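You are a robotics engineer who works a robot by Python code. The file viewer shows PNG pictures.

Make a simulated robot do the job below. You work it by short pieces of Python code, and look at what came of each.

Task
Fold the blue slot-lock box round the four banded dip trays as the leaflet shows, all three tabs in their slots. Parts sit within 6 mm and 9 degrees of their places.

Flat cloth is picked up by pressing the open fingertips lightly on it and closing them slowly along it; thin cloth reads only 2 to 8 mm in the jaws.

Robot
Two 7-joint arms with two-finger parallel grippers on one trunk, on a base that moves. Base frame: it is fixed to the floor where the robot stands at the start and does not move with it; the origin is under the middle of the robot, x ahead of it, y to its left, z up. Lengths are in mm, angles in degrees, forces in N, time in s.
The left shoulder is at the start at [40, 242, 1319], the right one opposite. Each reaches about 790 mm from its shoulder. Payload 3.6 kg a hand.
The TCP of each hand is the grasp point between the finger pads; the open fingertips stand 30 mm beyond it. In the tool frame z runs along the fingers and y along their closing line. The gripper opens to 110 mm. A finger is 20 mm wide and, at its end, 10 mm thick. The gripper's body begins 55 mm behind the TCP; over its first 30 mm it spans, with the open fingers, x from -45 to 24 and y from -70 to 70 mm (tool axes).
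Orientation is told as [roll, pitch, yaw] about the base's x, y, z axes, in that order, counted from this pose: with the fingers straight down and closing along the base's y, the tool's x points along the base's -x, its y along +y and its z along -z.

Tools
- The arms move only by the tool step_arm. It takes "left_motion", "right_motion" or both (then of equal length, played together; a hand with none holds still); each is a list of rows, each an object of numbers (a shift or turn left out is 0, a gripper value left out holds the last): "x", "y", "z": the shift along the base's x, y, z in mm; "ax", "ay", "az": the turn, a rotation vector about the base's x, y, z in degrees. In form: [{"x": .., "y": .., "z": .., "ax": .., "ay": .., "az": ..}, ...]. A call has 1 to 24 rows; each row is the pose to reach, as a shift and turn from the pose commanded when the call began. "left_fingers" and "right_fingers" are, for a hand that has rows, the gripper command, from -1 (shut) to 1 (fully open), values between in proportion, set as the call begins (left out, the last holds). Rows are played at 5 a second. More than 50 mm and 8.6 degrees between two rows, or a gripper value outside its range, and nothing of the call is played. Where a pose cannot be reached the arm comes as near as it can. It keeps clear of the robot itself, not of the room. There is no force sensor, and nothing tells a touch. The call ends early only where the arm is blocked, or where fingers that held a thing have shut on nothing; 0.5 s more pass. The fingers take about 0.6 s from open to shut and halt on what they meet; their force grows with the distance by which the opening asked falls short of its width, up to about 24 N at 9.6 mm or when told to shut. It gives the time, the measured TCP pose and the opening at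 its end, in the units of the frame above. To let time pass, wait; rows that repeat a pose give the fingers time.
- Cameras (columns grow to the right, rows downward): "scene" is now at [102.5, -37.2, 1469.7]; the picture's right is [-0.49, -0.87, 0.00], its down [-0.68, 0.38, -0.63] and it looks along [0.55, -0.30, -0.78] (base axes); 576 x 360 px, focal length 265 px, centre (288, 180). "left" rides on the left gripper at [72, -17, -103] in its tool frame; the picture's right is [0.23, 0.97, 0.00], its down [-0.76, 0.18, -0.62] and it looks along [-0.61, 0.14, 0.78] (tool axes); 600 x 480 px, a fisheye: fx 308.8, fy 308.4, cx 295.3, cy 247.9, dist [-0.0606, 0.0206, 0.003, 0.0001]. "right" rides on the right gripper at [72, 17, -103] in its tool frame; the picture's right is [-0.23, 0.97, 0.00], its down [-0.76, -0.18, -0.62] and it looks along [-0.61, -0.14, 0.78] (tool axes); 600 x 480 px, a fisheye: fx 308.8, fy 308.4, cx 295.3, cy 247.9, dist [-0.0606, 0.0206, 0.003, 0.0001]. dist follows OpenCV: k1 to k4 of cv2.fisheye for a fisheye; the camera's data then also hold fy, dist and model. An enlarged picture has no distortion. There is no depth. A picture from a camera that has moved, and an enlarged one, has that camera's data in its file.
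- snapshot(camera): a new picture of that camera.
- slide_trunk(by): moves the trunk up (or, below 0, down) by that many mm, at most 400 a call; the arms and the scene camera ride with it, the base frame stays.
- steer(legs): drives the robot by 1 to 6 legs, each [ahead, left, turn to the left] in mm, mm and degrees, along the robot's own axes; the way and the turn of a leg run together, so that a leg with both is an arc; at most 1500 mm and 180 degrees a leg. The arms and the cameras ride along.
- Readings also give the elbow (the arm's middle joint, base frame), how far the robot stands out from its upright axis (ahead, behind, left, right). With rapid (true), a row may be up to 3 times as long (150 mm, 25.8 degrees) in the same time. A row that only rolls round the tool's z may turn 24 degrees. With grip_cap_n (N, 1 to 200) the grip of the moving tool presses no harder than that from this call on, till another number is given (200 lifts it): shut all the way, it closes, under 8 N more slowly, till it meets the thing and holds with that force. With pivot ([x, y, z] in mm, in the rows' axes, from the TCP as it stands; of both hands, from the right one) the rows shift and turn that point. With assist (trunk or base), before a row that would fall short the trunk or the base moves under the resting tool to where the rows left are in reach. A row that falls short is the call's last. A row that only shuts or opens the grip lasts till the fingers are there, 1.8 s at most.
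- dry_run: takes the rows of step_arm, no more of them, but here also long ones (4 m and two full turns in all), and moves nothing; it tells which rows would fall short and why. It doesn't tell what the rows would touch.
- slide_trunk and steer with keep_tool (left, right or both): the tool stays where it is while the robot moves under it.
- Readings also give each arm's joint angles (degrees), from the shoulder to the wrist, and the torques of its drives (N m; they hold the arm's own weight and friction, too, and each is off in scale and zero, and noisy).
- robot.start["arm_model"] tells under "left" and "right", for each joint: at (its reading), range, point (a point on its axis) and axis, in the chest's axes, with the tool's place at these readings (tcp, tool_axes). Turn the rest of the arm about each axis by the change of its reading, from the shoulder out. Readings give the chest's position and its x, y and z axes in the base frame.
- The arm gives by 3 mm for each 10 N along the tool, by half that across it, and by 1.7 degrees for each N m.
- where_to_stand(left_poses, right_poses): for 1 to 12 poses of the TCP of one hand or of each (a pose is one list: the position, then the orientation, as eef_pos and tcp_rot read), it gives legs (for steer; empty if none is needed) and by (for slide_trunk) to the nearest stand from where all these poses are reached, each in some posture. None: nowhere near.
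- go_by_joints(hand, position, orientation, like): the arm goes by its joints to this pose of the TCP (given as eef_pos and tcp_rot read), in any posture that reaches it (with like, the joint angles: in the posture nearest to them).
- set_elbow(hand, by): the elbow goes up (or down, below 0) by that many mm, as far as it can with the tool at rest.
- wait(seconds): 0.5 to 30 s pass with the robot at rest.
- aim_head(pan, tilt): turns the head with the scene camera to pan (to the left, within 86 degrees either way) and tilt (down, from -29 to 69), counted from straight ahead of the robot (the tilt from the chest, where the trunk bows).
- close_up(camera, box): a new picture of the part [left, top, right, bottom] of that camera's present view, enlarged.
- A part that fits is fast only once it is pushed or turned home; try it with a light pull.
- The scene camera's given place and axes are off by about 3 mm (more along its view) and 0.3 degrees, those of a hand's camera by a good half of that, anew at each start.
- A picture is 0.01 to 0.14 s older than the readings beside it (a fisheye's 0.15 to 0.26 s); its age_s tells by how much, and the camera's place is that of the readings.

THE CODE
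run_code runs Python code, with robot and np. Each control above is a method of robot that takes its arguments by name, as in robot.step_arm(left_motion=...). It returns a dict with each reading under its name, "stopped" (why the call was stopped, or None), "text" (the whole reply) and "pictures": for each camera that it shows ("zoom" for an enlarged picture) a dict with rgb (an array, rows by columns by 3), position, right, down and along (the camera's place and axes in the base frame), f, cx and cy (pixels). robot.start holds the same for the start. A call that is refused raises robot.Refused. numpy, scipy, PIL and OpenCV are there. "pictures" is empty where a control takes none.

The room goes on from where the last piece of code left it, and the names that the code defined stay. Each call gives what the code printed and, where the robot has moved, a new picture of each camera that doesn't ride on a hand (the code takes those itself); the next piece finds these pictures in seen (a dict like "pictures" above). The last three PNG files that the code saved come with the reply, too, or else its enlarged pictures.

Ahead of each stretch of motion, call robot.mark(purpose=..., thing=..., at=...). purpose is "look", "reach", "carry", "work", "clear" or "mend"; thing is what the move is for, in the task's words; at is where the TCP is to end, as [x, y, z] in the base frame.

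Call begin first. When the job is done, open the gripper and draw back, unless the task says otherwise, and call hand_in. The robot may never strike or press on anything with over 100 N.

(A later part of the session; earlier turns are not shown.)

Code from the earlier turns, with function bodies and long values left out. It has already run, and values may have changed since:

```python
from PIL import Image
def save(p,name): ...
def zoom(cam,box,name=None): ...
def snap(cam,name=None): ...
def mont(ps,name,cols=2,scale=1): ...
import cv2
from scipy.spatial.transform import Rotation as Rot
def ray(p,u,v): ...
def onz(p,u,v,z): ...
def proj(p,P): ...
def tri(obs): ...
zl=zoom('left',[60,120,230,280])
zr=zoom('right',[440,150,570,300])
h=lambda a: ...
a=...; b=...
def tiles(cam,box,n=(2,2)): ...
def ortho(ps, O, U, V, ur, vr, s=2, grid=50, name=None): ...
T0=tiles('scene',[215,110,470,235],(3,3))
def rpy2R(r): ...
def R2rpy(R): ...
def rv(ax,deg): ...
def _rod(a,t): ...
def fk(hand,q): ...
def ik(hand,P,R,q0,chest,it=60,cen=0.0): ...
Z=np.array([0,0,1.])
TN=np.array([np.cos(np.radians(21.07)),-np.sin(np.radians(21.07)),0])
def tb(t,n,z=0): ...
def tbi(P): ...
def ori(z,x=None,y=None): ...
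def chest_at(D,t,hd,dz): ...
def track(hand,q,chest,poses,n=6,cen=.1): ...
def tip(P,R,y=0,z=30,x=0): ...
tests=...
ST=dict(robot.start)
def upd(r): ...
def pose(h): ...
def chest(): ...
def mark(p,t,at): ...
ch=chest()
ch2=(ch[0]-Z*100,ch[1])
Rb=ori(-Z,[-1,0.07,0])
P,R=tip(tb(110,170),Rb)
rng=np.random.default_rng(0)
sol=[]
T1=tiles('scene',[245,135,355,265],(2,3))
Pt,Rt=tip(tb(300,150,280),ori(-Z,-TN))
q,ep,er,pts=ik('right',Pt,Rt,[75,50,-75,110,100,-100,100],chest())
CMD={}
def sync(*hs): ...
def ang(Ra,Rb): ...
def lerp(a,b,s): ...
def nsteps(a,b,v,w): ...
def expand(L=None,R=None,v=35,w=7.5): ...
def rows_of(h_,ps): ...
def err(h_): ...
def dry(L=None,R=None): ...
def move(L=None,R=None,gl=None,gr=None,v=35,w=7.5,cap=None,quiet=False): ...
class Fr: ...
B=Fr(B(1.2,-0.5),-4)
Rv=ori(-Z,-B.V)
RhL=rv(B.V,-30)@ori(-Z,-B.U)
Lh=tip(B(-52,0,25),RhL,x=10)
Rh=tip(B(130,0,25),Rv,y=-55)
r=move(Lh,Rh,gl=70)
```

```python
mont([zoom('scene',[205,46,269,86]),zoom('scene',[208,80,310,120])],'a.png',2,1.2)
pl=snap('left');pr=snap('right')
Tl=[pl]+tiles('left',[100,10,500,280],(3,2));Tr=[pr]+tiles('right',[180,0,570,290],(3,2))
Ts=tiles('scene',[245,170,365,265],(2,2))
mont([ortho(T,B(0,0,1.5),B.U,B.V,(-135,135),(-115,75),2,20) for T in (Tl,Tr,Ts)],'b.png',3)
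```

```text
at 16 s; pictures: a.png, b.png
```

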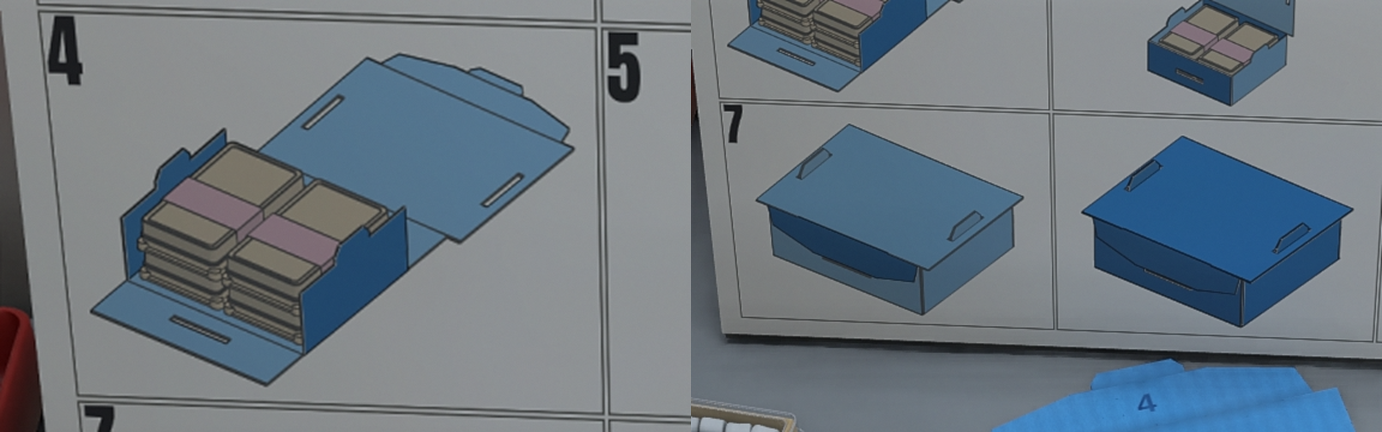

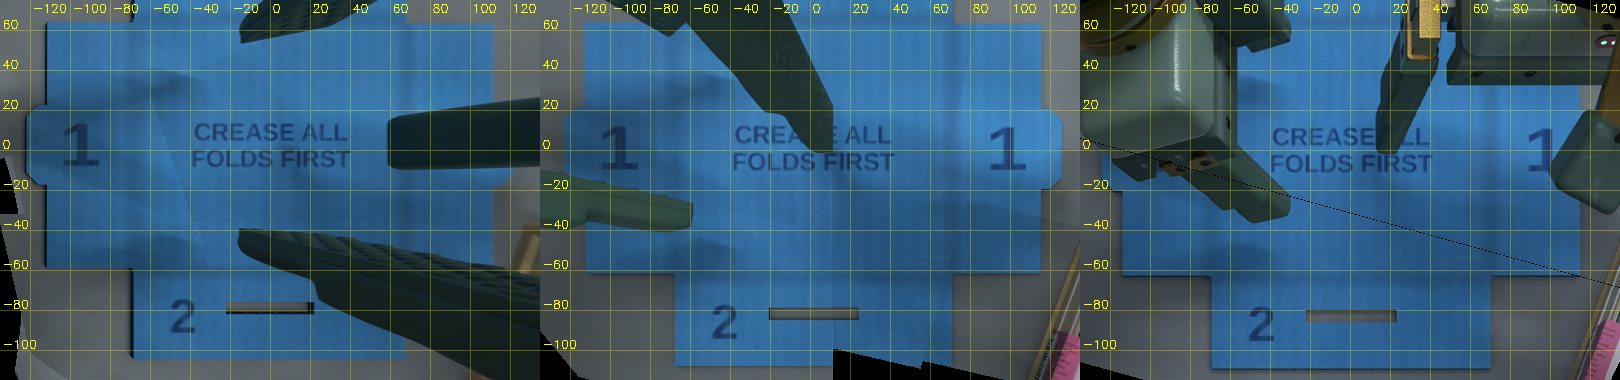

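```python
RvR=rv(B.V,1.4)@Rv
def tp(h_,x=0,y=0,z=30,F=None):
    P,R=pose(h_);return (F or B).inv(P+R@np.array([x,y,z])).round(1)
r=move([tip(B(-52,0,6),RhL,x=10),tip(B(-52,0,0),RhL,x=10)],[tip(B(130,0,6),RvR,y=-55),tip(B(130,0,0),RvR,y=-55)],v=[12,3])
print(tp('left',10,35),tp('left',10,-35),tp('right',0,-55),tp('right',0,55),ST['left_joint torques'],ST['right_joint torques'])
mont([zoom('right',[120,170,280,330]),zoom('left',[180,130,400,310])],'a.png')
```

```text
l [ 557.1 -209.9  833. ] err [ 1.6 -1.9  1. ] [-0.2  0.  -0.1] w 69.8 q [85, 27, -119, 107, 64, -38, 33]
r [ 545.7 -339.8  832.3] err [-0.4  1.9 -0. ] [-0.2 -0.1  0.3] w 109.8 q [68, 28, -89, 97, 93, -95, 83]
[-50.   36.7   1. ] [-50.1 -33.3   1. ] [128.2  -0.2   0.2] [18.2 -0.8  2.5] [8.47, -0.86, 3.95, 0.65, -0.13, 0.46, 0.09] [17.2, 0.72, 6.46, 2.85, 0.03, 0.18, 0.09]
at 17 s; pictures: scene, a.png
```

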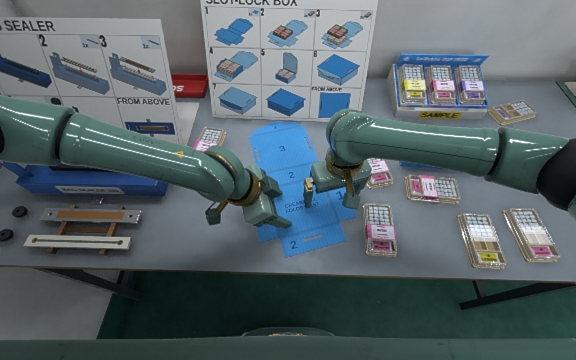

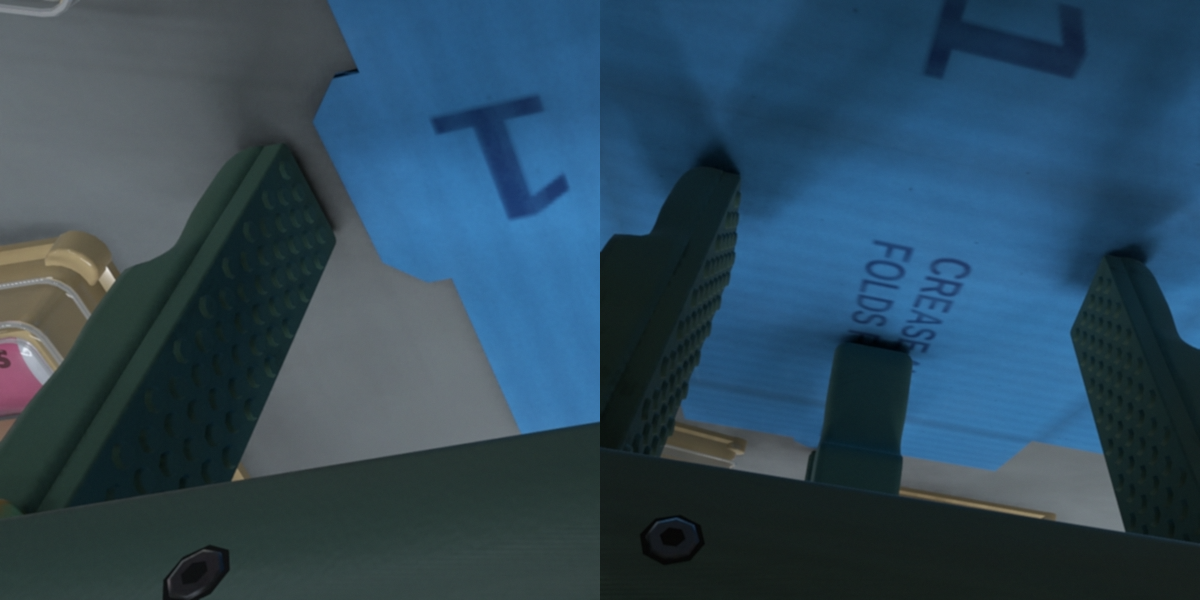

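```python
def tau(h_): return np.array(ST[h_+'_joint torques'],float)
def force(h_,t0):
    C,A=chest();p,r,pts,axs=fk(h_,ST[h_+'_joint angles']);p=p+r[:,2]*30
    J=np.cross(axs,p-pts)/1000;w=np.array([1,1,1,1,3,3,3.])
    F=np.linalg.lstsq(J*w[:,None],(tau(h_)-t0)*w,rcond=None)[0];F=A@F
    return np.array([F@B.U,F@B.V,F[2]]).round(1)   # force the hand applies
tl0,tr0=tau('left'),tau('right')
r=move(tip(B(-52,0,-2.5),RhL,x=10),tip(B(130,0,-1.5),RvR,y=-55),v=3)
print(tp('left',10,35),tp('left',10,-35),tp('right',0,-55),tp('right',0,55),force('left',tl0),force('right',tr0),tau('left'),tau('right'))
mont([zoom('right',[120,170,280,330]),zoom('left',[180,130,400,310])],'a.png')
```

```text
l [ 557.1 -209.9  832.8] err [ 1.6 -1.9  3.3] [-0.3  0.  -0.1] w 69.8 q [85, 27, -119, 107, 64, -38, 33]
r [ 547.5 -340.4  830.2] err [ 1.4  1.3 -0.6] [-0.3 -0.1  0.3] w 109.8 q [68, 28, -89, 97, 93, -95, 83]
[-50.   36.7   0.9] [-50.1 -33.3   0.9] [128.7   1.6  -1.9] [18.8  1.   0.3] [ 2.1  1.  -6.3] [-0.9  0.6 -1.7] [ 6.55 -0.46  2.76 -0.33 -0.26  0.24  0.05] [16.95  0.02  6.02  2.31  0.12  0.32  0.07]
at 18 s; pictures: scene, a.png
```

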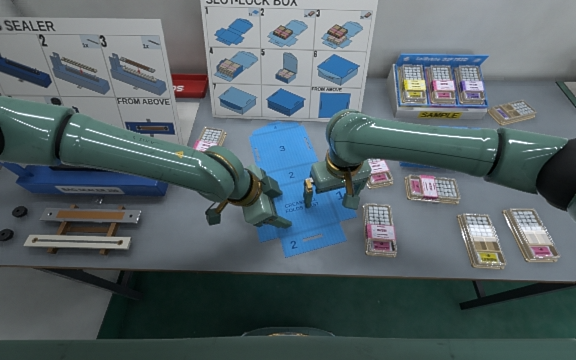

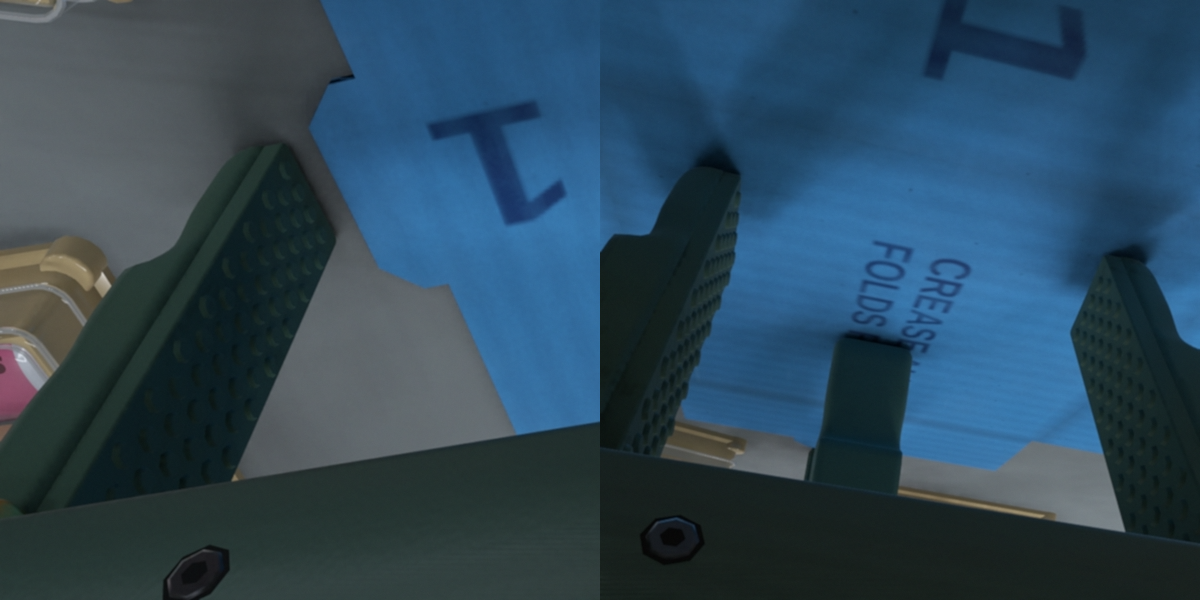

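```python
mark('work','crease the right side wall',B(60,0,45))
r=move(R=tip(B(124.8,0,-2.2),RvR,y=-55),v=3)
print(tp('right',0,-55),tp('right',0,55),force('left',tl0),force('right',tr0),tau('right'))
mont([zoom('right',[120,170,280,330]),zoom('left',[180,130,400,310])],'a.png',2,.8)
```

```text
r [ 546.6 -337.2  831.5] err [ 0.1 -0.7  1.4] [-0.5  0.   0.3] w 109.8 q [68, 28, -90, 97, 93, -95, 84]
[125.7   0.4  -0.4] [15.7 -0.1  1.4] [ 2.4  0.8 -6.3] [-2.5  1.  -3.8] [16.29 -0.72  5.65  2.36  0.25  0.65  0.16]
at 19 s; pictures: scene, a.png
```

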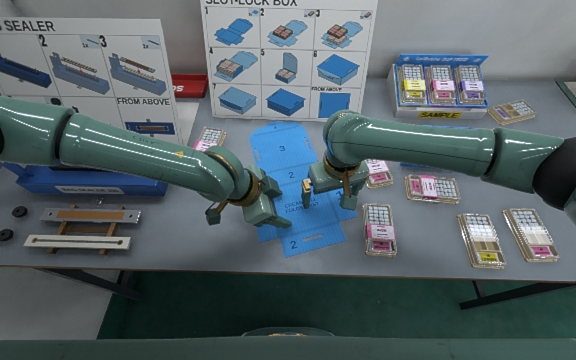

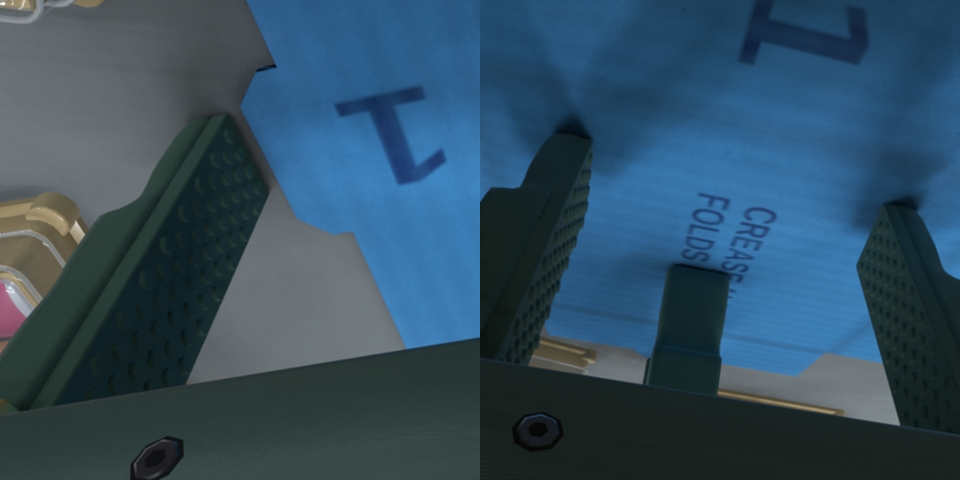

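```python
r=move(R=[tip(B(u,0,z),RvR,y=-55) for u,z in [(121.8,-1.8),(121.6,-1.2),(121.3,2),(120.8,6),(119.9,10),(118.7,14)]],v=5)
print(tp('right',0,-55),force('left',tl0),force('right',tr0))
mont([zoom('right',[120,60,400,340]),zoom('left',[150,110,400,310])],'a.png',2,.8)
```

```text
r [ 546.2 -333.2  847.5] err [-0.7 -2.7  1.2] [-1.  -0.1  0.2] w 109.8 q [70, 28, -90, 98, 95, -98, 87]
[122.   -0.2  16.1] [ 1.9  0.2 -3.9] [-8.2  0.8  1.3]
at 20 s; pictures: scene, a.png
```

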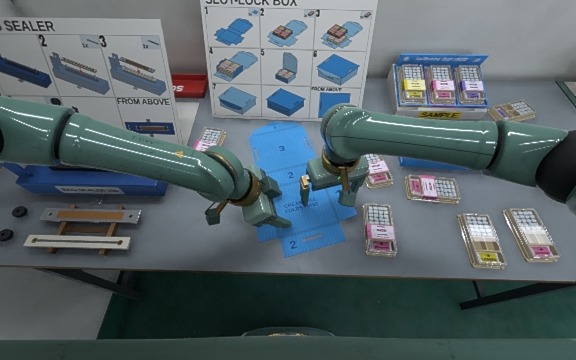

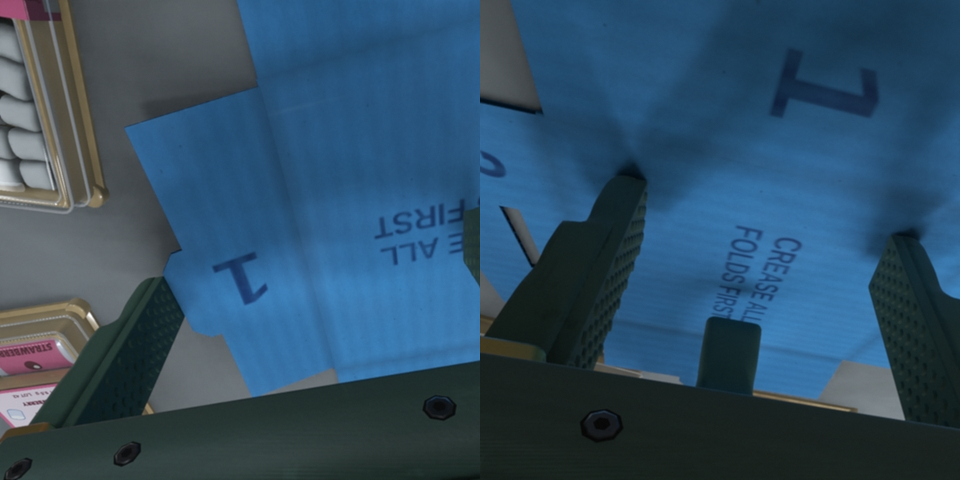

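```python
def arc(a,r,u0=69.3,sg=1): return B(sg*(u0+r*np.cos(np.radians(a))),0,r*np.sin(np.radians(a)))
r=move(R=[tip(arc(a,rr),Rv,y=-55) for a,rr in [(23,52.3),(31,52.3),(39,52),(47,51),(55,48),(62,43)]],v=9)
print(tp('right',0,-55),force('left',tl0),force('right',tr0))
p1=zoom('right',[120,60,400,340])
r=move(R=[tip(B(58,0,30),Rv,y=-22),tip(B(58,0,23),Rv,y=-22),tip(B(57,0,17),Rv,y=-22)],gr=44,cap=6,v=9)
print(tp('right',0,-22),force('left',tl0),force('right',tr0))
p2=zoom('right',[150,60,430,340])
mont([p1,p2,zoom('left',[150,110,400,310])],'a.png',3,.8)
```

```text
r [ 548.2 -299.   868.5] err [-0.8  1.6 -0.5] [-0.2 -0.1  0.1] w 109.8 q [74, 23, -91, 100, 98, -101, 94]
[88.1 -0.8 37.7] [ 2.8  1.  -6.2] [0.  0.5 0.8]
r [ 548.2 -299.6  848.7] err [-0.8  1.5  0.7] [ 0.2 -0.   0.1] w 95.5 q [71, 23, -91, 98, 95, -99, 91]
[55.5 -0.8 17.6] [ 0.4 -0.1 -3.2] [-0.9  0.4  0.9]
at 23 s; pictures: scene, a.png
```

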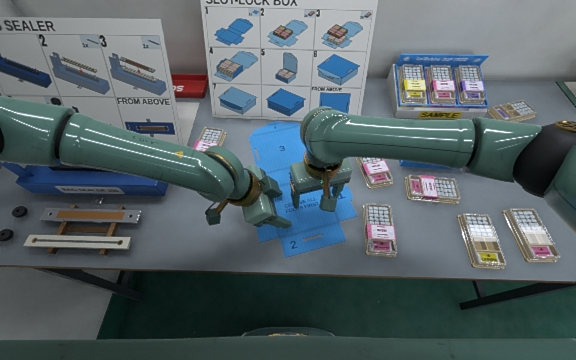

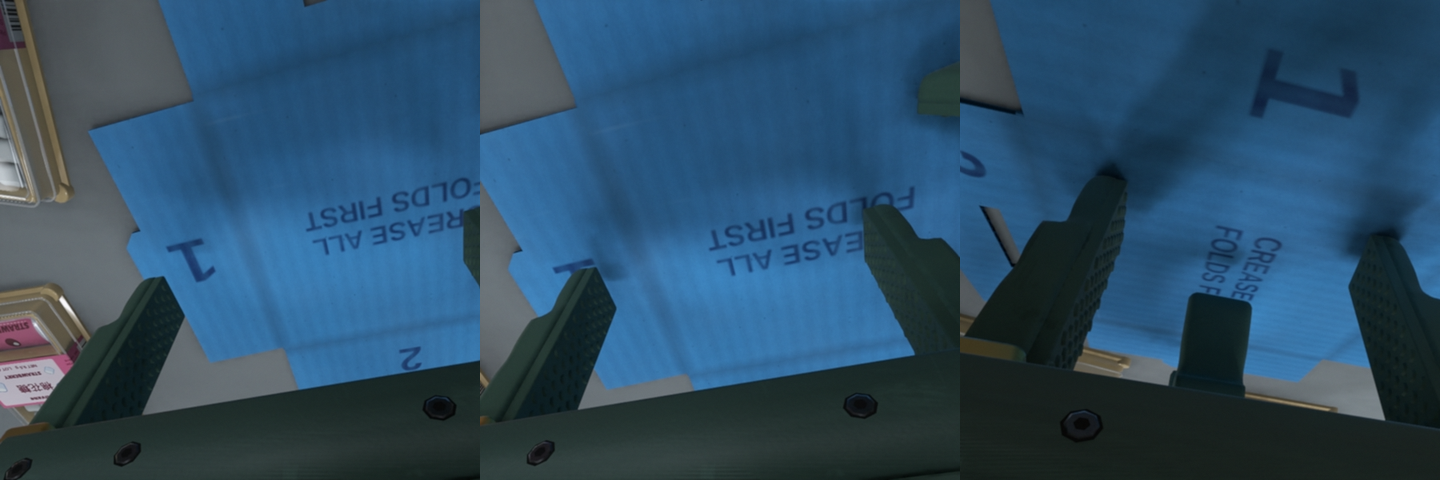

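```python
G=dict(a=69.3,b=63.5,hs=44.7,ht=55.2,hf=45.3,hb=45.8,ll=131.7,lf=26.5,lt=8.7)
def model(F,L=0,R=0,Fa=0,Bk=0,Li=0,Fl=0,Ta=0,z0=0.3):
    a,b=G['a'],G['b'];c=lambda d:np.cos(np.radians(d));s=lambda d:np.sin(np.radians(d));o=[]
    o.append([F(u,v,z0) for u,v in [(-a,-b),(a,-b),(a,b),(-a,b)]])
    hs,ht=G['hs'],G['ht']
    for sg,A in ((-1,L),(1,R)):
        o.append([F(sg*(a+r*c(A)),v,z0+r*s(A)) for r,v in [(0,-62.5),(hs,-62.5),(hs,-20.3),(ht-5.5,-20.3),(ht,-14.5),(ht,14.5),(ht-5.5,20.3),(hs,20.3),(hs,62.5),(0,62.5)]])
    for poly in ([(-a,0),(-a,G['hf']),(a,G['hf']),(a,0)],[(-22.5,16.3),(-22.5,22.5),(22.5,22.5),(22.5,16.3)]):
        o.append([F(u,-b-r*c(Fa),z0+r*s(Fa)) for u,r in poly])
    v,z,A=b,z0,0
    for d,l,polys in [(Bk,G['hb'],[[(-a,0),(-a,G['hb']),(a,G['hb']),(a,0)]]),(Li,G['ll'],[[(-79.5,0),(-79.5,G['ll']),(79.5,G['ll']),(79.5,0)],[(67,43.3),(67,86.7),(72,86.7),(72,43.3)],[(-67,43.3),(-67,86.7),(-72,86.7),(-72,43.3)]]),(Fl,G['lf'],[[(-69,0),(-65.5,16.5),(-31,G['lf']),(31,G['lf']),(65.5,16.5),(69,0)]]),(Ta,G['lt'],[[(-20.3,0),(-20.3,3.5),(-16.5,G['lt']),(16.5,G['lt']),(20.3,3.5),(20.3,0)]])]:
        A+=d
        for poly in polys: o.append([F(u,v+r*c(A),z+r*s(A)) for u,r in poly])
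        v+=l*c(A);z+=l*s(A)
    return o
def over(p,polys,col=(255,255,0)):
    im=np.ascontiguousarray(np.asarray(p['rgb']).astype(np.uint8)).copy()
    for poly in polys:
        poly=np.array(poly);pts=np.vstack([np.linspace(poly[i],poly[(i+1)%len(poly)],8) for i in range(len(poly))])
        if p.get('model')!='fisheye' and ((pts-p['position'])@p['along']).min()<5: continue
        q=proj(p,pts);cv2.polylines(im,[np.round(q*16).astype(np.int32)],False,col,1,cv2.LINE_AA,4)
    return im
def onplane(p,u,v,O,N):
    o,d=ray(p,u,v);return o+d*((np.array(O)-o)@N)/(d@N)
def look(cam,P,rad):
    p=snap(cam);P=np.array(P,float);d=np.linalg.norm(P-p['position']);c=proj(p,P)[0];k=p['f']*rad/d
    H,W=p['rgb'].shape[:2];kx=k*(1.6 if cam=='scene' else 1)
    return zoom(cam,[int(max(0,c[0]-kx)),int(max(0,c[1]-k)),int(min(W,c[0]+kx)),int(min(H,c[1]+k))])
pr=snap('right');z1=look('right',B(90,-62,0),50);z2=look('scene',B(70,-20,0),70)
mont([ortho([pr,z1],B(0,-61.5,0),B.U,Z,(40,130),(-20,50),6,10),over(z2,model(B)),over(pr,model(B))],'a.png',3,.9)
```

```text
at 26 s; pictures: a.png
```

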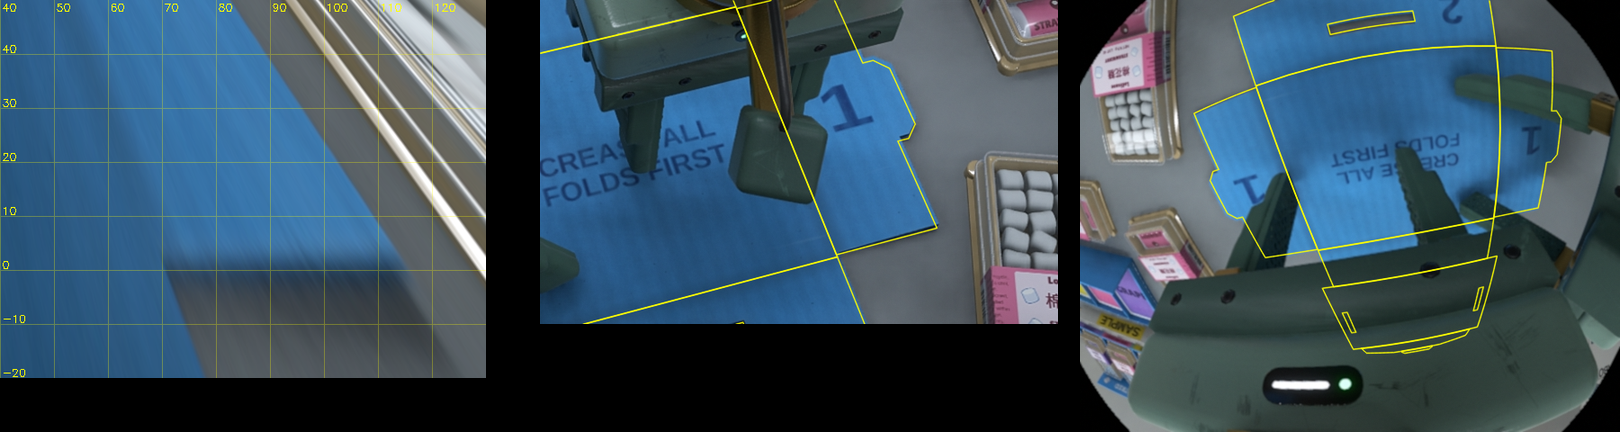

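```python
import glob,os
fs=sorted(glob.glob('*_zoom.png'))[-9:];print(fs)
im=Image.open(fs[2]);print(im.size)
a=im.crop((160,290,280,430)).resize((600,700),Image.BICUBIC)
im=Image.open(fs[0]);b=im.crop((220,60,430,305)).resize((600,700),Image.BICUBIC)
mont([np.array(a.convert('RGB')),np.array(b.convert('RGB'))],'a.png',2,.8)
```

```text
[]
Traceback (most recent call last):
  File "code21", line 3, in <module>
    im=Image.open(fs[2]);print(im.size)
                  ~~^^^
IndexError: list index out of range
at 26 s; pictures: none, as the robot has not moved
```

```python
def carry(pose_,F0,F1):
    Rz=rv(Z,F1.yaw-F0.yaw);return F1.O+Rz@(pose_[0]-F0.O),Rz@pose_[1]
B0=B;B1=Fr(tb(10,45,0),-21.07)
Lh=tip(B0(-52,0,-1.5),RhL,x=10)
Rv1=ori(-Z,-B1.V);Rt35=rv(B1.V,35)@Rv1
Rh=tip(B1(135,-59,25),Rt35,y=-25)
print(dry(carry(Lh,B0,B1),[Rh,tip(B1(106,-59,-14),Rt35,y=-25),tip(B1(57,-59,16),rv(B1.V,20)@Rv1,y=-25)]))
print(tbi(B0.O))
```

```text
every row is in reach
[ 50.12794731 150.23829398   0.        ]
at 26 s; pictures: scene
```

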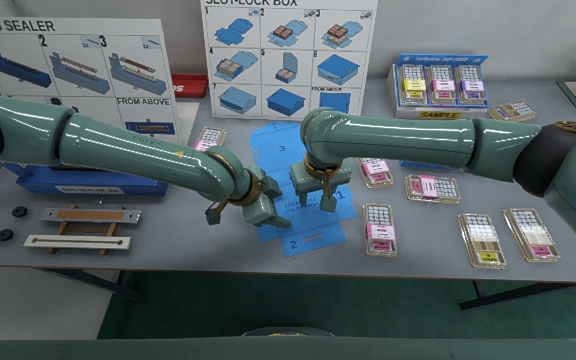

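```python
mark('carry','blue slot-lock box blank to the table edge',carry(Lh,B0,B1)[0])
Ls=[Lh]+[carry(Lh,B0,Fr(B0.O+(B1.O-B0.O)*s,B0.yaw+(B1.yaw-B0.yaw)*s)) for s in (.05,.15,.3,.45,.6,.75,.87,.96,1)]
Rs=[lerp(CMD['right'],Rh,s) for s in (.02,.07,.16,.3,.45,.6,.75,.87,.96,1)]
r=move(Ls,Rs,gr=50,cap=12,v=40)
B=B1
def top(F=None,ur=(-140,140),vr=(-120,290),s=2,z=0.5,name=None,n=(2,3),grid=20):
    F=F or B;p=snap('scene');c=proj(p,[F(u,v,z) for u in ur for v in vr])
    box=[max(0,c[:,0].min()),max(0,c[:,1].min()),min(576,c[:,0].max()),min(360,c[:,1].max())]
    return ortho([p]+tiles('scene',box,n),F(0,0,z),F.U,F.V,ur,vr,s,grid,name)
top(name='a.png');print(tp('left',10,35),tp('left',10,-35))
```

```text
l [ 488.9 -138.1  832.9] err [ 0.3 -1.7  2.4] [-0.2 -0.1  0.3] w 69.7 q [87, 36, -127, 122, 60, -35, 19]
r [ 364.1 -292.4  865.2] err [-1.1  0.2  0.3] [-0.1  0.   0.1] w 50.6 q [42, 61, -82, 139, 65, -57, 92]
[-50.7  36.    1. ] [-50.3 -34.    0.8]
at 28 s; pictures: scene, a.png
```

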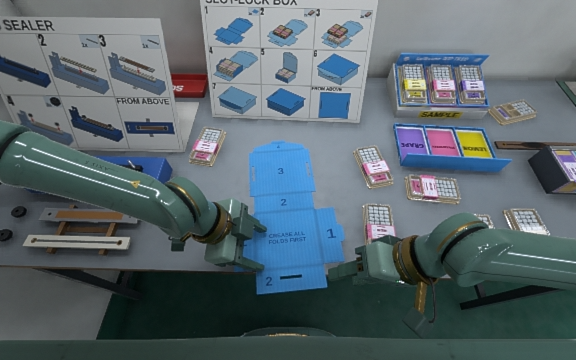

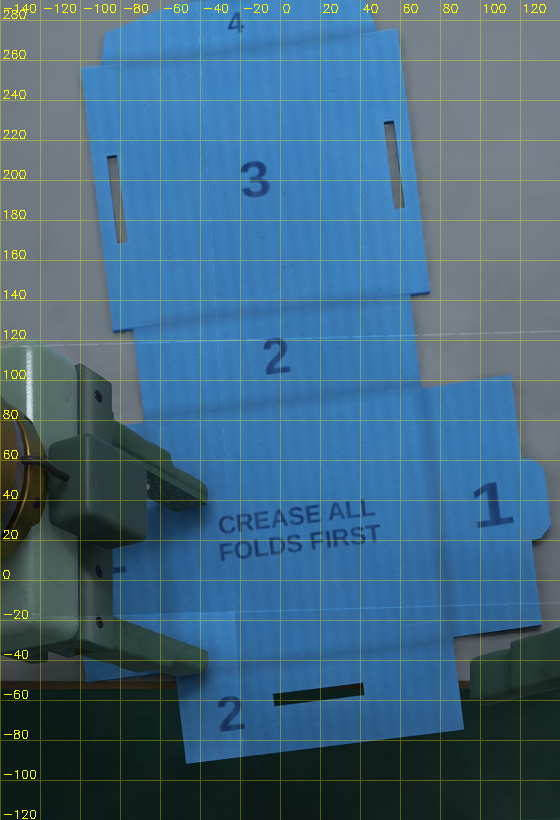

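```python
B=Fr(B1(9.2,25.4),B1.yaw+7.0)
def camoutL(F,t=30): return rv(F.V,-t)@ori(-Z,-F.U)
def camoutR(F,t=30): return rv(F.V,t)@ori(-Z,F.U)
RhL=camoutL(B)
Rf=rv(B.U,10)@camoutR(B,8);print(B.inv(B.O+Rf[:,2]).round(2),B.inv(B.O+Rf[:,1]).round(2))
Ls=[(CMD['left'][0]+Z*9,CMD['left'][1]),tip(B(-38,22,10),RhL,x=10),tip(B(-38,22,3),RhL,x=10),tip(B(-38,22,-2.7),RhL,x=10)]
Rs=[lerp(CMD['right'],tip(B(15,-117,25),Rf,y=45),.1),tip(B(15,-117,25),Rf,y=45),tip(B(15,-116,5),Rf,y=45),tip(B(15,-113,-9),Rf,y=45)]
print(dry(Ls,Rs))
print([B.inv(p[0]+p[1]@[0,-45,30]).round() for p in Rs])
```

```text
[-0.14  0.17 -0.98] [ 0.   -0.98 -0.17]
every row is in reach
[array([124., -92.,  15.]), array([ 15., -28.,  41.]), array([ 15., -27.,  21.]), array([ 15., -24.,   7.])]
at 28 s; pictures: scene
```

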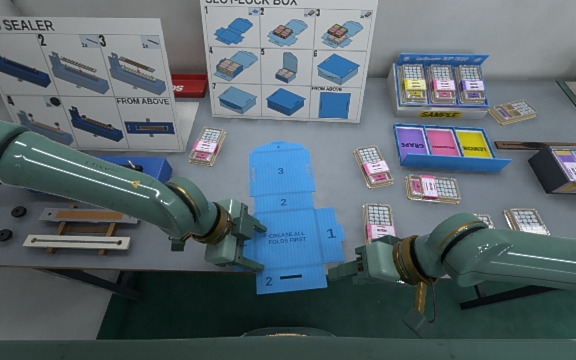

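```python
mark('reach','front wall of the box blank',Rs[-1][0])
r=move(Ls,Rs,gl=46,gr=90,v=[30,30,15,8])
print(tp('left',10,23),tp('right',0,45));tr0=tau('right')
mont([over(look('scene',B(0,-40,0),110),model(B)),over(snap('right'),model(B))],'a.png',2)
```

```text
l [ 521.2 -172.4  832.6] err [ 1.  -1.5  3.3] [-0.5  0.2  0. ] w 46.0 q [86, 32, -123, 115, 63, -35, 23]
r [ 409.7 -207.8  829.1] err [-2.   1.4  0. ] [ 0.3 -0.2  0.2] w 89.6 q [94, 5, -134, 126, 61, -69, 63]
[-36.6  46.3   0.6] [  14.  -115.3   -9. ]
at 34 s; pictures: scene, a.png
```

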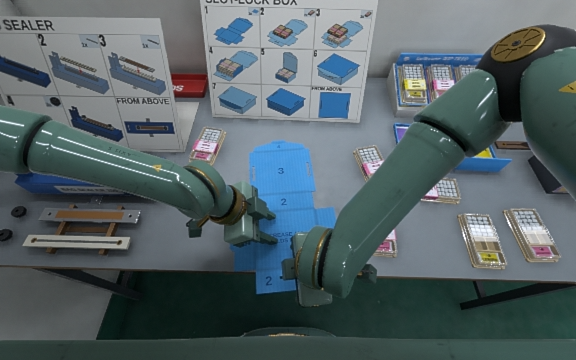

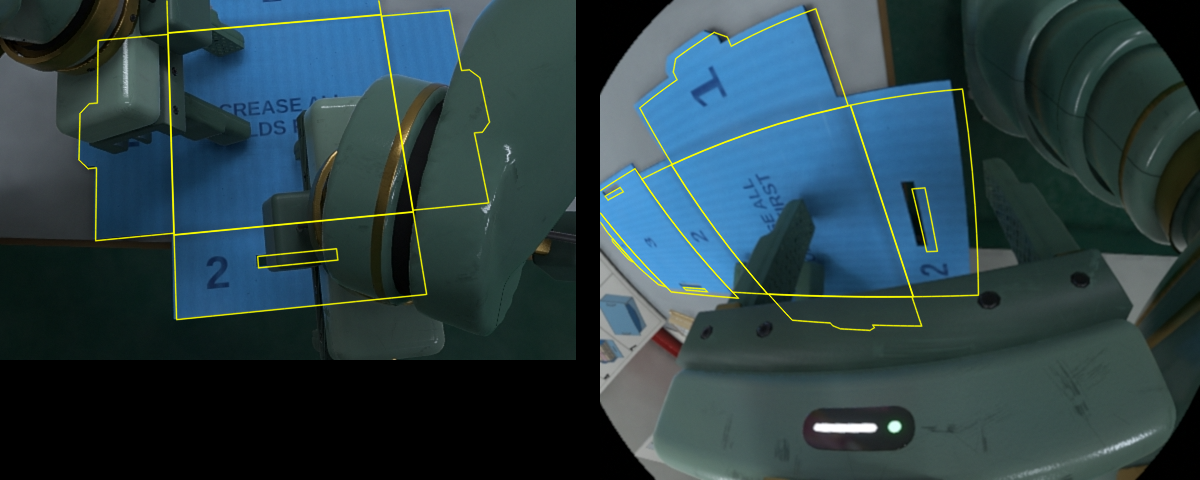

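```python
from scipy.optimize import least_squares
from scipy.ndimage import map_coordinates
def corr(p,c,dP=None,dw=None):
    q=dict(p);A=np.stack([p['right'],p['down'],p['along']],1).astype(float)
    q['position']=np.array(p['position'],float)+A@np.array(c[:3])+(0 if dP is None else dP)
    A=A@Rot.from_rotvec(np.radians(np.array(c[3:6])+(0 if dw is None else dw))).as_matrix()
    q['right'],q['down'],q['along']=A.T;return q
def blue(p):
    if '_b' not in p:
        im=cv2.GaussianBlur(np.asarray(p['rgb']).astype(np.float32),(0,0),0.7);p['_b']=im[...,2]-im[...,0]
    return p['_b']
def flat_edges(g):
    a,sv,su,tu,tv,fv,lv,lu,le,fe=g;E=[]
    for s in (1,-1):
        E+=[((s*a,-fv),(s*a,-sv),(s,0)),((s*a,-sv),(s*su,-sv),(0,-1)),((s*su,-sv),(s*su,-tv),(s,0)),((s*tu,-14),(s*tu,14),(s,0)),((s*su,tv),(s*su,sv),(s,0)),((s*a,sv),(s*su,sv),(0,1)),((s*a,sv),(s*a,lv),(s,0)),((s*lu,lv),(s*lu,le),(s,0)),((s*a,lv),(s*lu,lv),(0,-1)),((s*a,le),(s*lu,le),(0,1)),((s*21,fe),(s*31,fe),(0,1))]
    E+=[((-a,-fv),(0,-fv),(0,-1)),((0,-fv),(a,-fv),(0,-1))]
    P=[];N=[]
    for A_,B_,n in E:
        for t in (.2,.35,.5,.65,.8): P.append(np.array(A_)*(1-t)+np.array(B_)*t);N.append(n)
    return np.array(P),np.array(N,float)
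g0=np.array([69.5,62.5,114,124.5,20.3,108.8,109,79.5,241,267.5])
def W2(F,P,z): return F.O+P[:,:1]*F.U+P[:,1:2]*F.V+z*Z
def find_edges(ps,F,g,z,rng_=6,c=np.zeros(6)):
    P,N=flat_edges(g);ds=np.linspace(-rng_,rng_,61);out=[]
    for i in range(len(P)):
        for p in ps[::-1]:
            Wp=W2(F,P[i]+ds[:,None]*N[i],z);pc=corr(p,c)
            if ((Wp-pc['position'])@pc['along']).min()<10: continue
            q=proj(pc,Wp);H,Wd=p['rgb'].shape[:2]
            if q.min()<2 or q[:,0].max()>Wd-3 or q[:,1].max()>H-3: continue
            if np.linalg.norm(q[0]-q[-1])<10: break
            b=map_coordinates(blue(p),[q[:,1],q[:,0]],order=1);hi,lo=b[:4].mean(),b[-4:].mean()
            if hi>55 and lo<25:
                m=(hi+lo)/2;k=np.where((b[:-1]>=m)&(b[1:]<m))[0]
                if len(k)==1:
                    k=k[0];t=(b[k]-m)/(b[k]-b[k+1]);uv=q[k]*(1-t)+q[k+1]*t;o,d=ray(p,*uv)
                    out.append((i,d@p['right'],d@p['down'],d@p['along']))
            break
    return np.array(out)
now_s=tiles('scene',[225,135,355,300],(2,3));now_r=[snap('right')]+tiles('right',[20,0,400,300],(2,2));now_l=[snap('left')]+tiles('left',[100,0,560,290],(3,2))
shots=[('scene',0,T0),('left',0,[zl]),('right',0,[zr]),('scene',0,T1),('left',0,Tl),('right',0,Tr),('scene',0,Ts),('scene',1,now_s),('right',1,now_r),('left',1,now_l)]
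Fs=[B0,B];cams=['scene','left','right']
obs=[find_edges(ps,Fs[k],g0,.5,8) for c,k,ps in shots];print([len(o) for o in obs])
# finger corners at the start opening
fl=[];
for cam,box,pts in [('left',[370,190,490,310],[((179,151),(10,55.1,30)),((103,291),(-10,55.1,30))]),('left',[100,150,200,250],[((627,193),(10,-55.1,30)),((629,382),(-10,-55.1,30))]),('right',[110,195,220,305],[((521,106),(10,-55,30)),((605,266),(-10,-55,30))]),('right',[390,145,500,255],[((84,201),(10,55,30)),((82,368),(-10,55,30))])]:
    z_=zoom(cam,box);P,R=pose(cam);A=np.stack([z_['right'],z_['down'],z_['along']],1)
    for (u,v),X in pts:
        o,d=ray(z_,u/1.2,v/1.2);fl.append((cams.index(cam),A.T@d,A.T@(P+R@np.array(X)-o)))
for c,d,X in fl: print(c,(X-d*(X@d)).round(1),end=' ')
def res(x):
    C=x[:18].reshape(3,6);Fp=x[18:24].reshape(2,3);z=x[24];g=g0+x[25:35];Nn=x[35:].reshape(-1,6);o=[];P,N=flat_edges(g)
    for (c,k,ps),ob,n in zip(shots,obs,Nn):
        F=Fr(Fs[k](Fp[k,0],Fp[k,1]),Fs[k].yaw+Fp[k,2]);p=corr(ps[-1],C[cams.index(c)],n[:3],n[3:])
        d=ob[:,1:]@np.stack([p['right'],p['down'],p['along']]);X=p['position']+d*((801+z-p['position'][2])/d[:,2])[:,None]
        i=ob[:,0].astype(int);o.append(((F.inv(X)[:,:2]-P[i])*N[i]).sum(1)/.7*np.abs(d[:,2]))
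    for c,d,X in fl:
        d=Rot.from_rotvec(np.radians(C[c,3:])).apply(d);X=X-C[c,:3];o.append((X-d*(X@d))/.7)
    pri=np.r_[(C/np.array([[3,3,4,.3,.3,.3],[1.7]*3+[.18]*3,[1.7]*3+[.18]*3])).ravel(),(z-.6)/.4,x[25:35]/1.5,(Nn/np.array([.7]*3+[.1]*3)).ravel()]
    r=np.concatenate(o);return np.r_[np.sign(r)*np.sqrt(np.log1p(r**2)),pri]
sol=least_squares(res,np.r_[np.zeros(24),.6,np.zeros(10+6*len(shots))]);x=sol.x
print();print(x[:18].reshape(3,6).round(2),x[18:25].round(2),(g0+x[25:35]).round(1),x[35:].reshape(-1,6).round(1),np.median(np.abs(sol.fun)),sep='\n')
```

```text
[97, 76, 40, 99, 80, 65, 38, 58, 60, 55]
1 [-0.4 -1.4 -0. ] 1 [-0.4 -1.1  0.1] 1 [ 2.1 -1.   0.5] 1 [ 2.  -0.5  0.7] 2 [3.  2.8 1.5] 2 [3.3 3.  1.2] 2 [0.1 3.6 1.1] 2 [0.1 4.2 0.8] 
[[ 0.45 -0.63  6.79  0.18 -0.    0.02]
 [ 0.63 -0.74  0.27  0.    0.06 -0.01]
 [ 1.22  2.78  2.92  0.12 -0.06 -0.19]]
[ 1.88  4.13  0.01  0.1   4.3  -0.15  0.5 ]
[ 69.3  62.3 113.5 123.9  20.3 108.5 108.4  79.4 240.8 266.9]
[[-0.2  0.1  0.   0.  -0.  -0. ]
 [-0.1 -0.2  0.2 -0.  -0.  -0. ]
 [-0.4 -0.  -0.1  0.1  0.  -0. ]
 [ 0.3 -0.   0.1  0.   0.   0. ]
 [ 0.4  0.4  1.1 -0.1  0.  -0. ]
 [-0.2 -0.1 -0.4  0.  -0.1  0. ]
 [ 0.1 -0.2 -0.1  0.   0.  -0. ]
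 [-0.1  0.1 -0.2 -0.  -0.   0. ]
 [ 0.3  0.2  0.4 -0.  -0.  -0. ]
 [-0.2 -0.3 -0.7  0.1  0.   0.1]]
0.08825997178254415
at 34 s; pictures: 152_zoom.png, 153_zoom.png, 154_zoom.png
```

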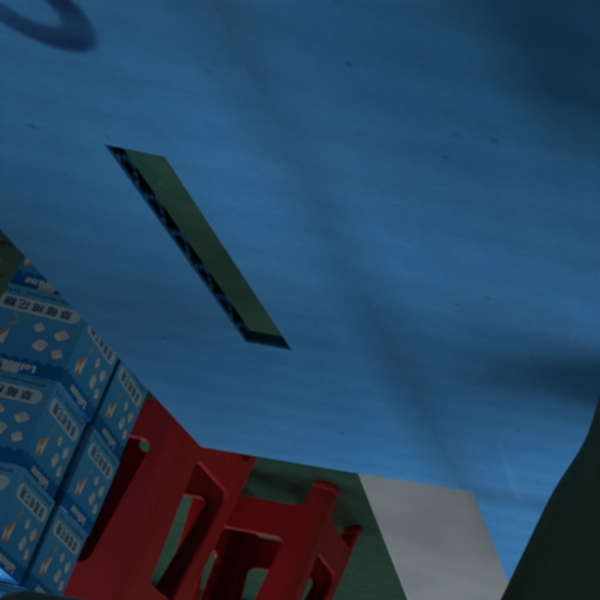

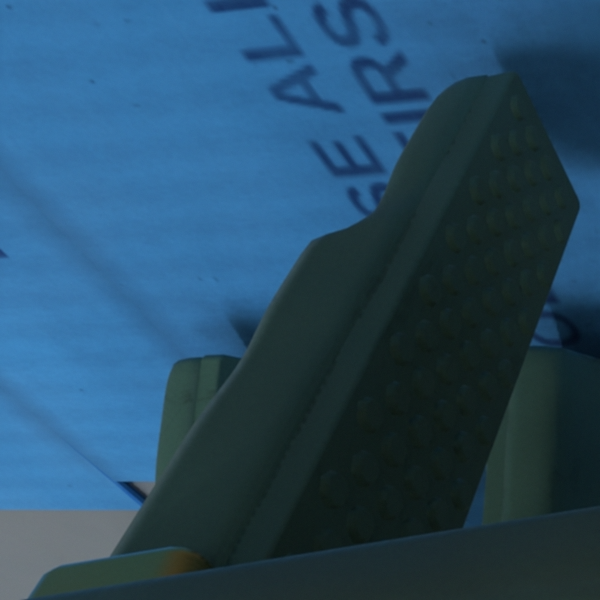

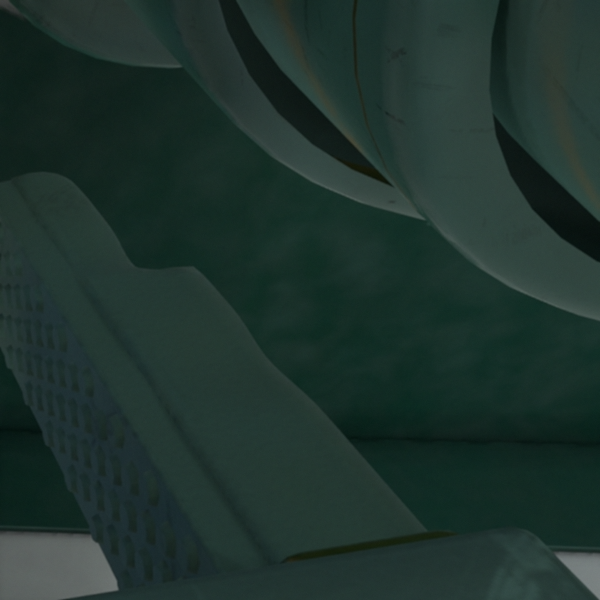

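```python
CAL={c:x[:18].reshape(3,6)[i].copy() for i,c in enumerate(cams)}
def zoom(cam,box,name=None):
    p=corr(robot.close_up(camera=cam,box=[int(b) for b in box])['pictures']['zoom'],CAL[cam])
    if name: save(p,name)
    return p
def snap(cam,name=None):
    p=corr(robot.snapshot(camera=cam)['pictures'][cam],CAL[cam])
    if name: save(p,name)
    return p
B=Fr(B(.1,4.3),B.yaw-.15);g1=g0+x[25:35]
G.update(a=69.3,b=63.2,hs=44.2,ht=54.6,hf=45.3,hb=45.5,ll=132.1,lf=26.1)
def ftip(th,s,R,w,pre=0):
    t=np.radians(th);E=B(15,-G['b']-(45.3-pre)*np.cos(t),-.3+(45.3-pre)*np.sin(t));return tip(E,R,y=w/2,z=30-s)
mark('work','crease the front wall',B(15,-30,45))
r=move(R=[ftip(0,9,Rf,90,0),ftip(4,9,Rf,90,1.5),ftip(13,10,Rf,90,1.5),ftip(25,12,Rf,90,1.2),ftip(38,14,Rf,90,.5),ftip(52,16,Rf,90)],v=12)
print(tp('right',0,45),force('right',tr0))
mont([over(look('scene',B(0,-40,0),110),model(B,Fa=52)),over(snap('right'),model(B,Fa=52))],'a.png',2)
```

```text
r [ 437.2 -212.4  858.5] err [-3.2  1.6  0.6] [0.3 0.6 0.4] w 90.8 q [97, 9, -128, 126, 70, -68, 53]
[ 12.2 -92.3  20.9] [-1.7  7.9 -1.9]
at 35 s; pictures: scene, a.png
```

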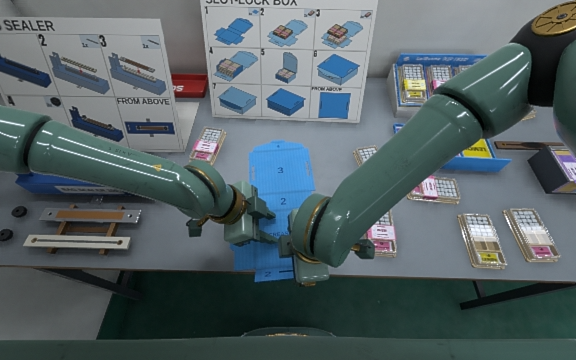

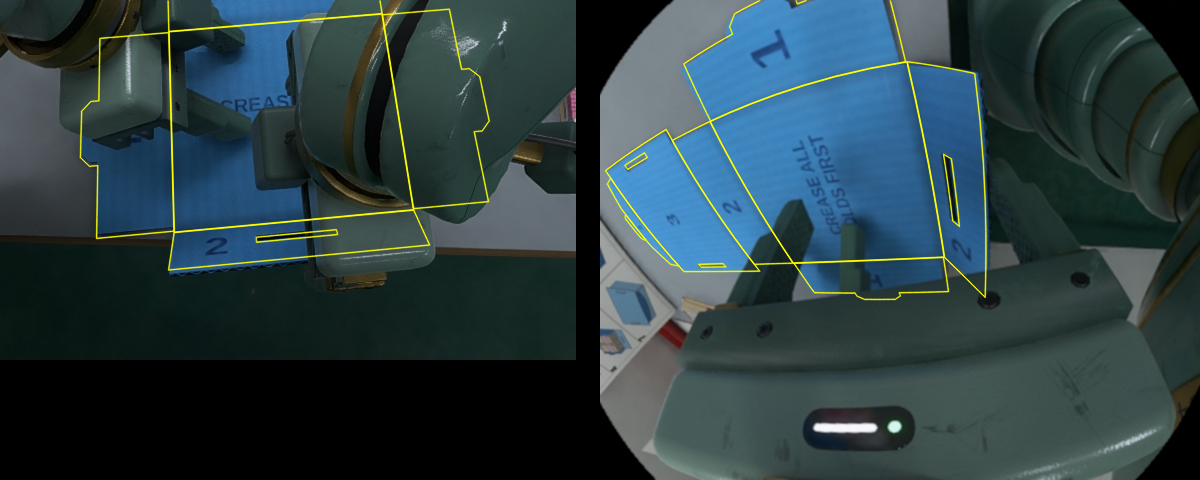

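```python
def fface(th,r,R,w,u=15,off=1.5):
    t=np.radians(th);E=B(u,-G['b']-r*np.cos(t)-off*np.sin(t),.3+r*np.sin(t)-off*np.cos(t));return tip(E,R,y=w/2)
r=move(R=[ftip(64,16,Rf,90,-.7)]+[fface(a,rr,Rf,90) for a,rr in [(78,30),(92,31),(108,31),(123,31),(135,31)]],v=12)
p1=snap('right');print(force('right',tr0))
r=move(R=[fface(a,31,Rf,90) for a in (115,95,75)],v=12)
p2=snap('right');print(force('right',tr0))
def sideo(p,u,vr=(-115,-10),zr_=(-10,60),s=5): return ortho(p,B(u,0,0),B.V,Z,vr,zr_,s,10)
mont([over(p1,model(B,Fa=135)),over(p2,model(B,Fa=90)),over(snap('left'),model(B,Fa=90))],'a.png',3,.85)
```

```text
r [ 484.6 -226.4  861.7] err [0.2 1.1 0.3] [0.3 0.1 0.2] w 89.5 q [99, 11, -127, 119, 74, -62, 42]
[ 0.8  3.5 -0.7]
r [ 454.5 -220.   868.2] err [-0.5  0.   0.3] [ 0.3 -0.2  0.3] w 89.5 q [99, 10, -127, 125, 72, -66, 50]
[-0.2  1.4 -0.6]
at 38 s; pictures: scene, a.png
```

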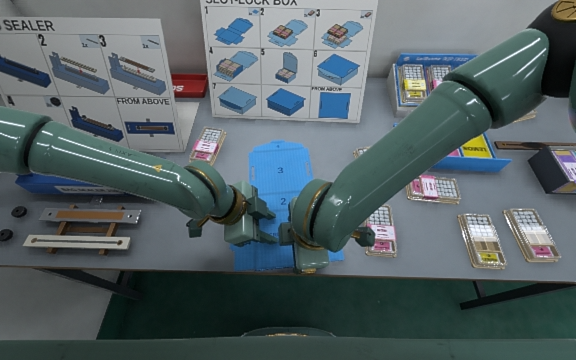

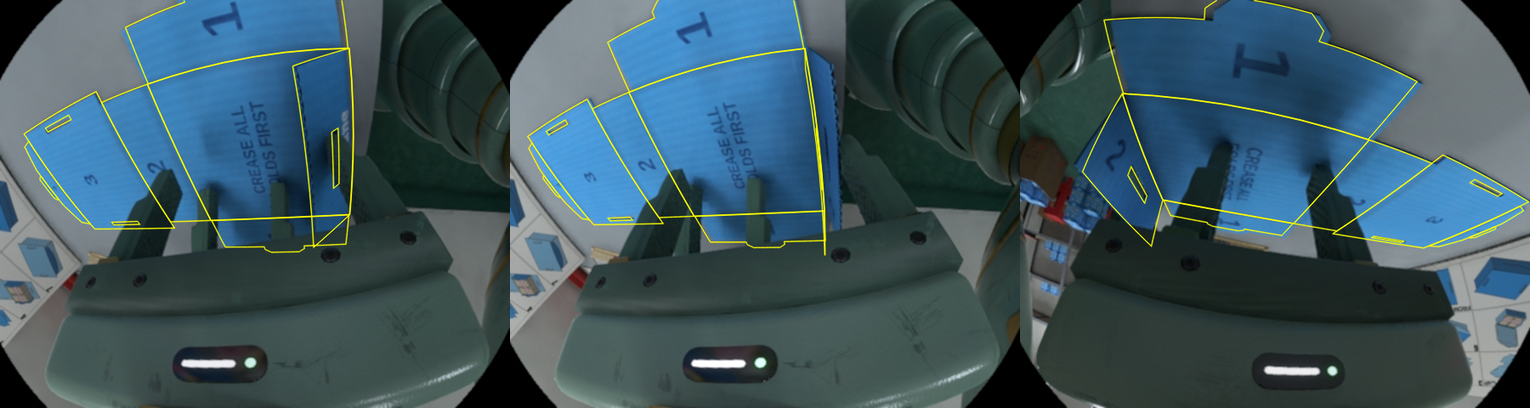

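```python
r=move(R=[ftip(55,22,Rf,90,-4),ftip(35,20,Rf,90,-5)],v=12)
p2=snap('right');z2=look('right',B(69,-80,15),45)
mont([over(p2,model(B,Fa=60)),sideo([snap('left'),look('left',B(-69,-80,15),35)],-69.3),over(look('scene',B(-40,-70,10),50),model(B,Fa=60))],'a.png',3,.85)
```

```text
r [ 426.9 -209.2  846.8] err [-1.4  1.1 -0.3] [ 0.3 -0.2  0.3] w 89.4 q [94, 8, -129, 126, 66, -70, 57]
at 39 s; pictures: scene, a.png
```

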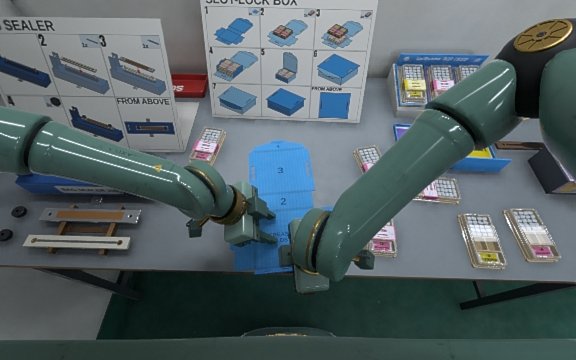

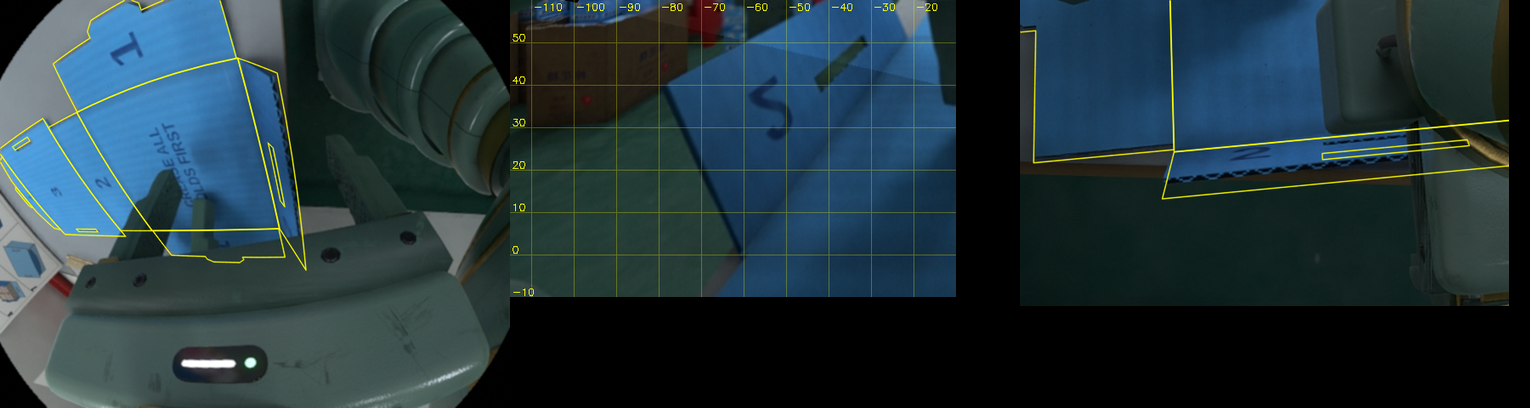

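```python
B=Fr(B(0,1.3),B.yaw)
r=move(R=[fface(a,31,Rf,90) for a in (62,80,100,120,138,152,162)],v=14)
p1=snap('right');q1=sideo([snap('left'),look('left',B(-69,-45,10),35)],-69.3);print(force('right',tr0),ST['time_s'])
r=move(R=[fface(a,31,Rf,90) for a in (140,115,92,70)],v=15);print(ST['time_s'])
q2=sideo([snap('left'),look('left',B(-69,-65,20),35)],-69.3)
mont([over(p1,model(B,Fa=162)),q1,q2,over(snap('right'),model(B,Fa=85))],'a.png',4,.7)
```

```text
r [ 494.5 -229.7  850. ] err [0.9 0.1 0.6] [0.3 0.1 0.2] w 89.7 q [97, 11, -128, 116, 74, -61, 39]
[0.7 3.7 1.6] 41.3
r [ 453.5 -218.3  868.2] err [-0.3  1.4  1.2] [ 0.3 -0.1  0.2] w 89.5 q [99, 9, -128, 125, 71, -66, 51]
42.5
at 43 s; pictures: scene, a.png
```

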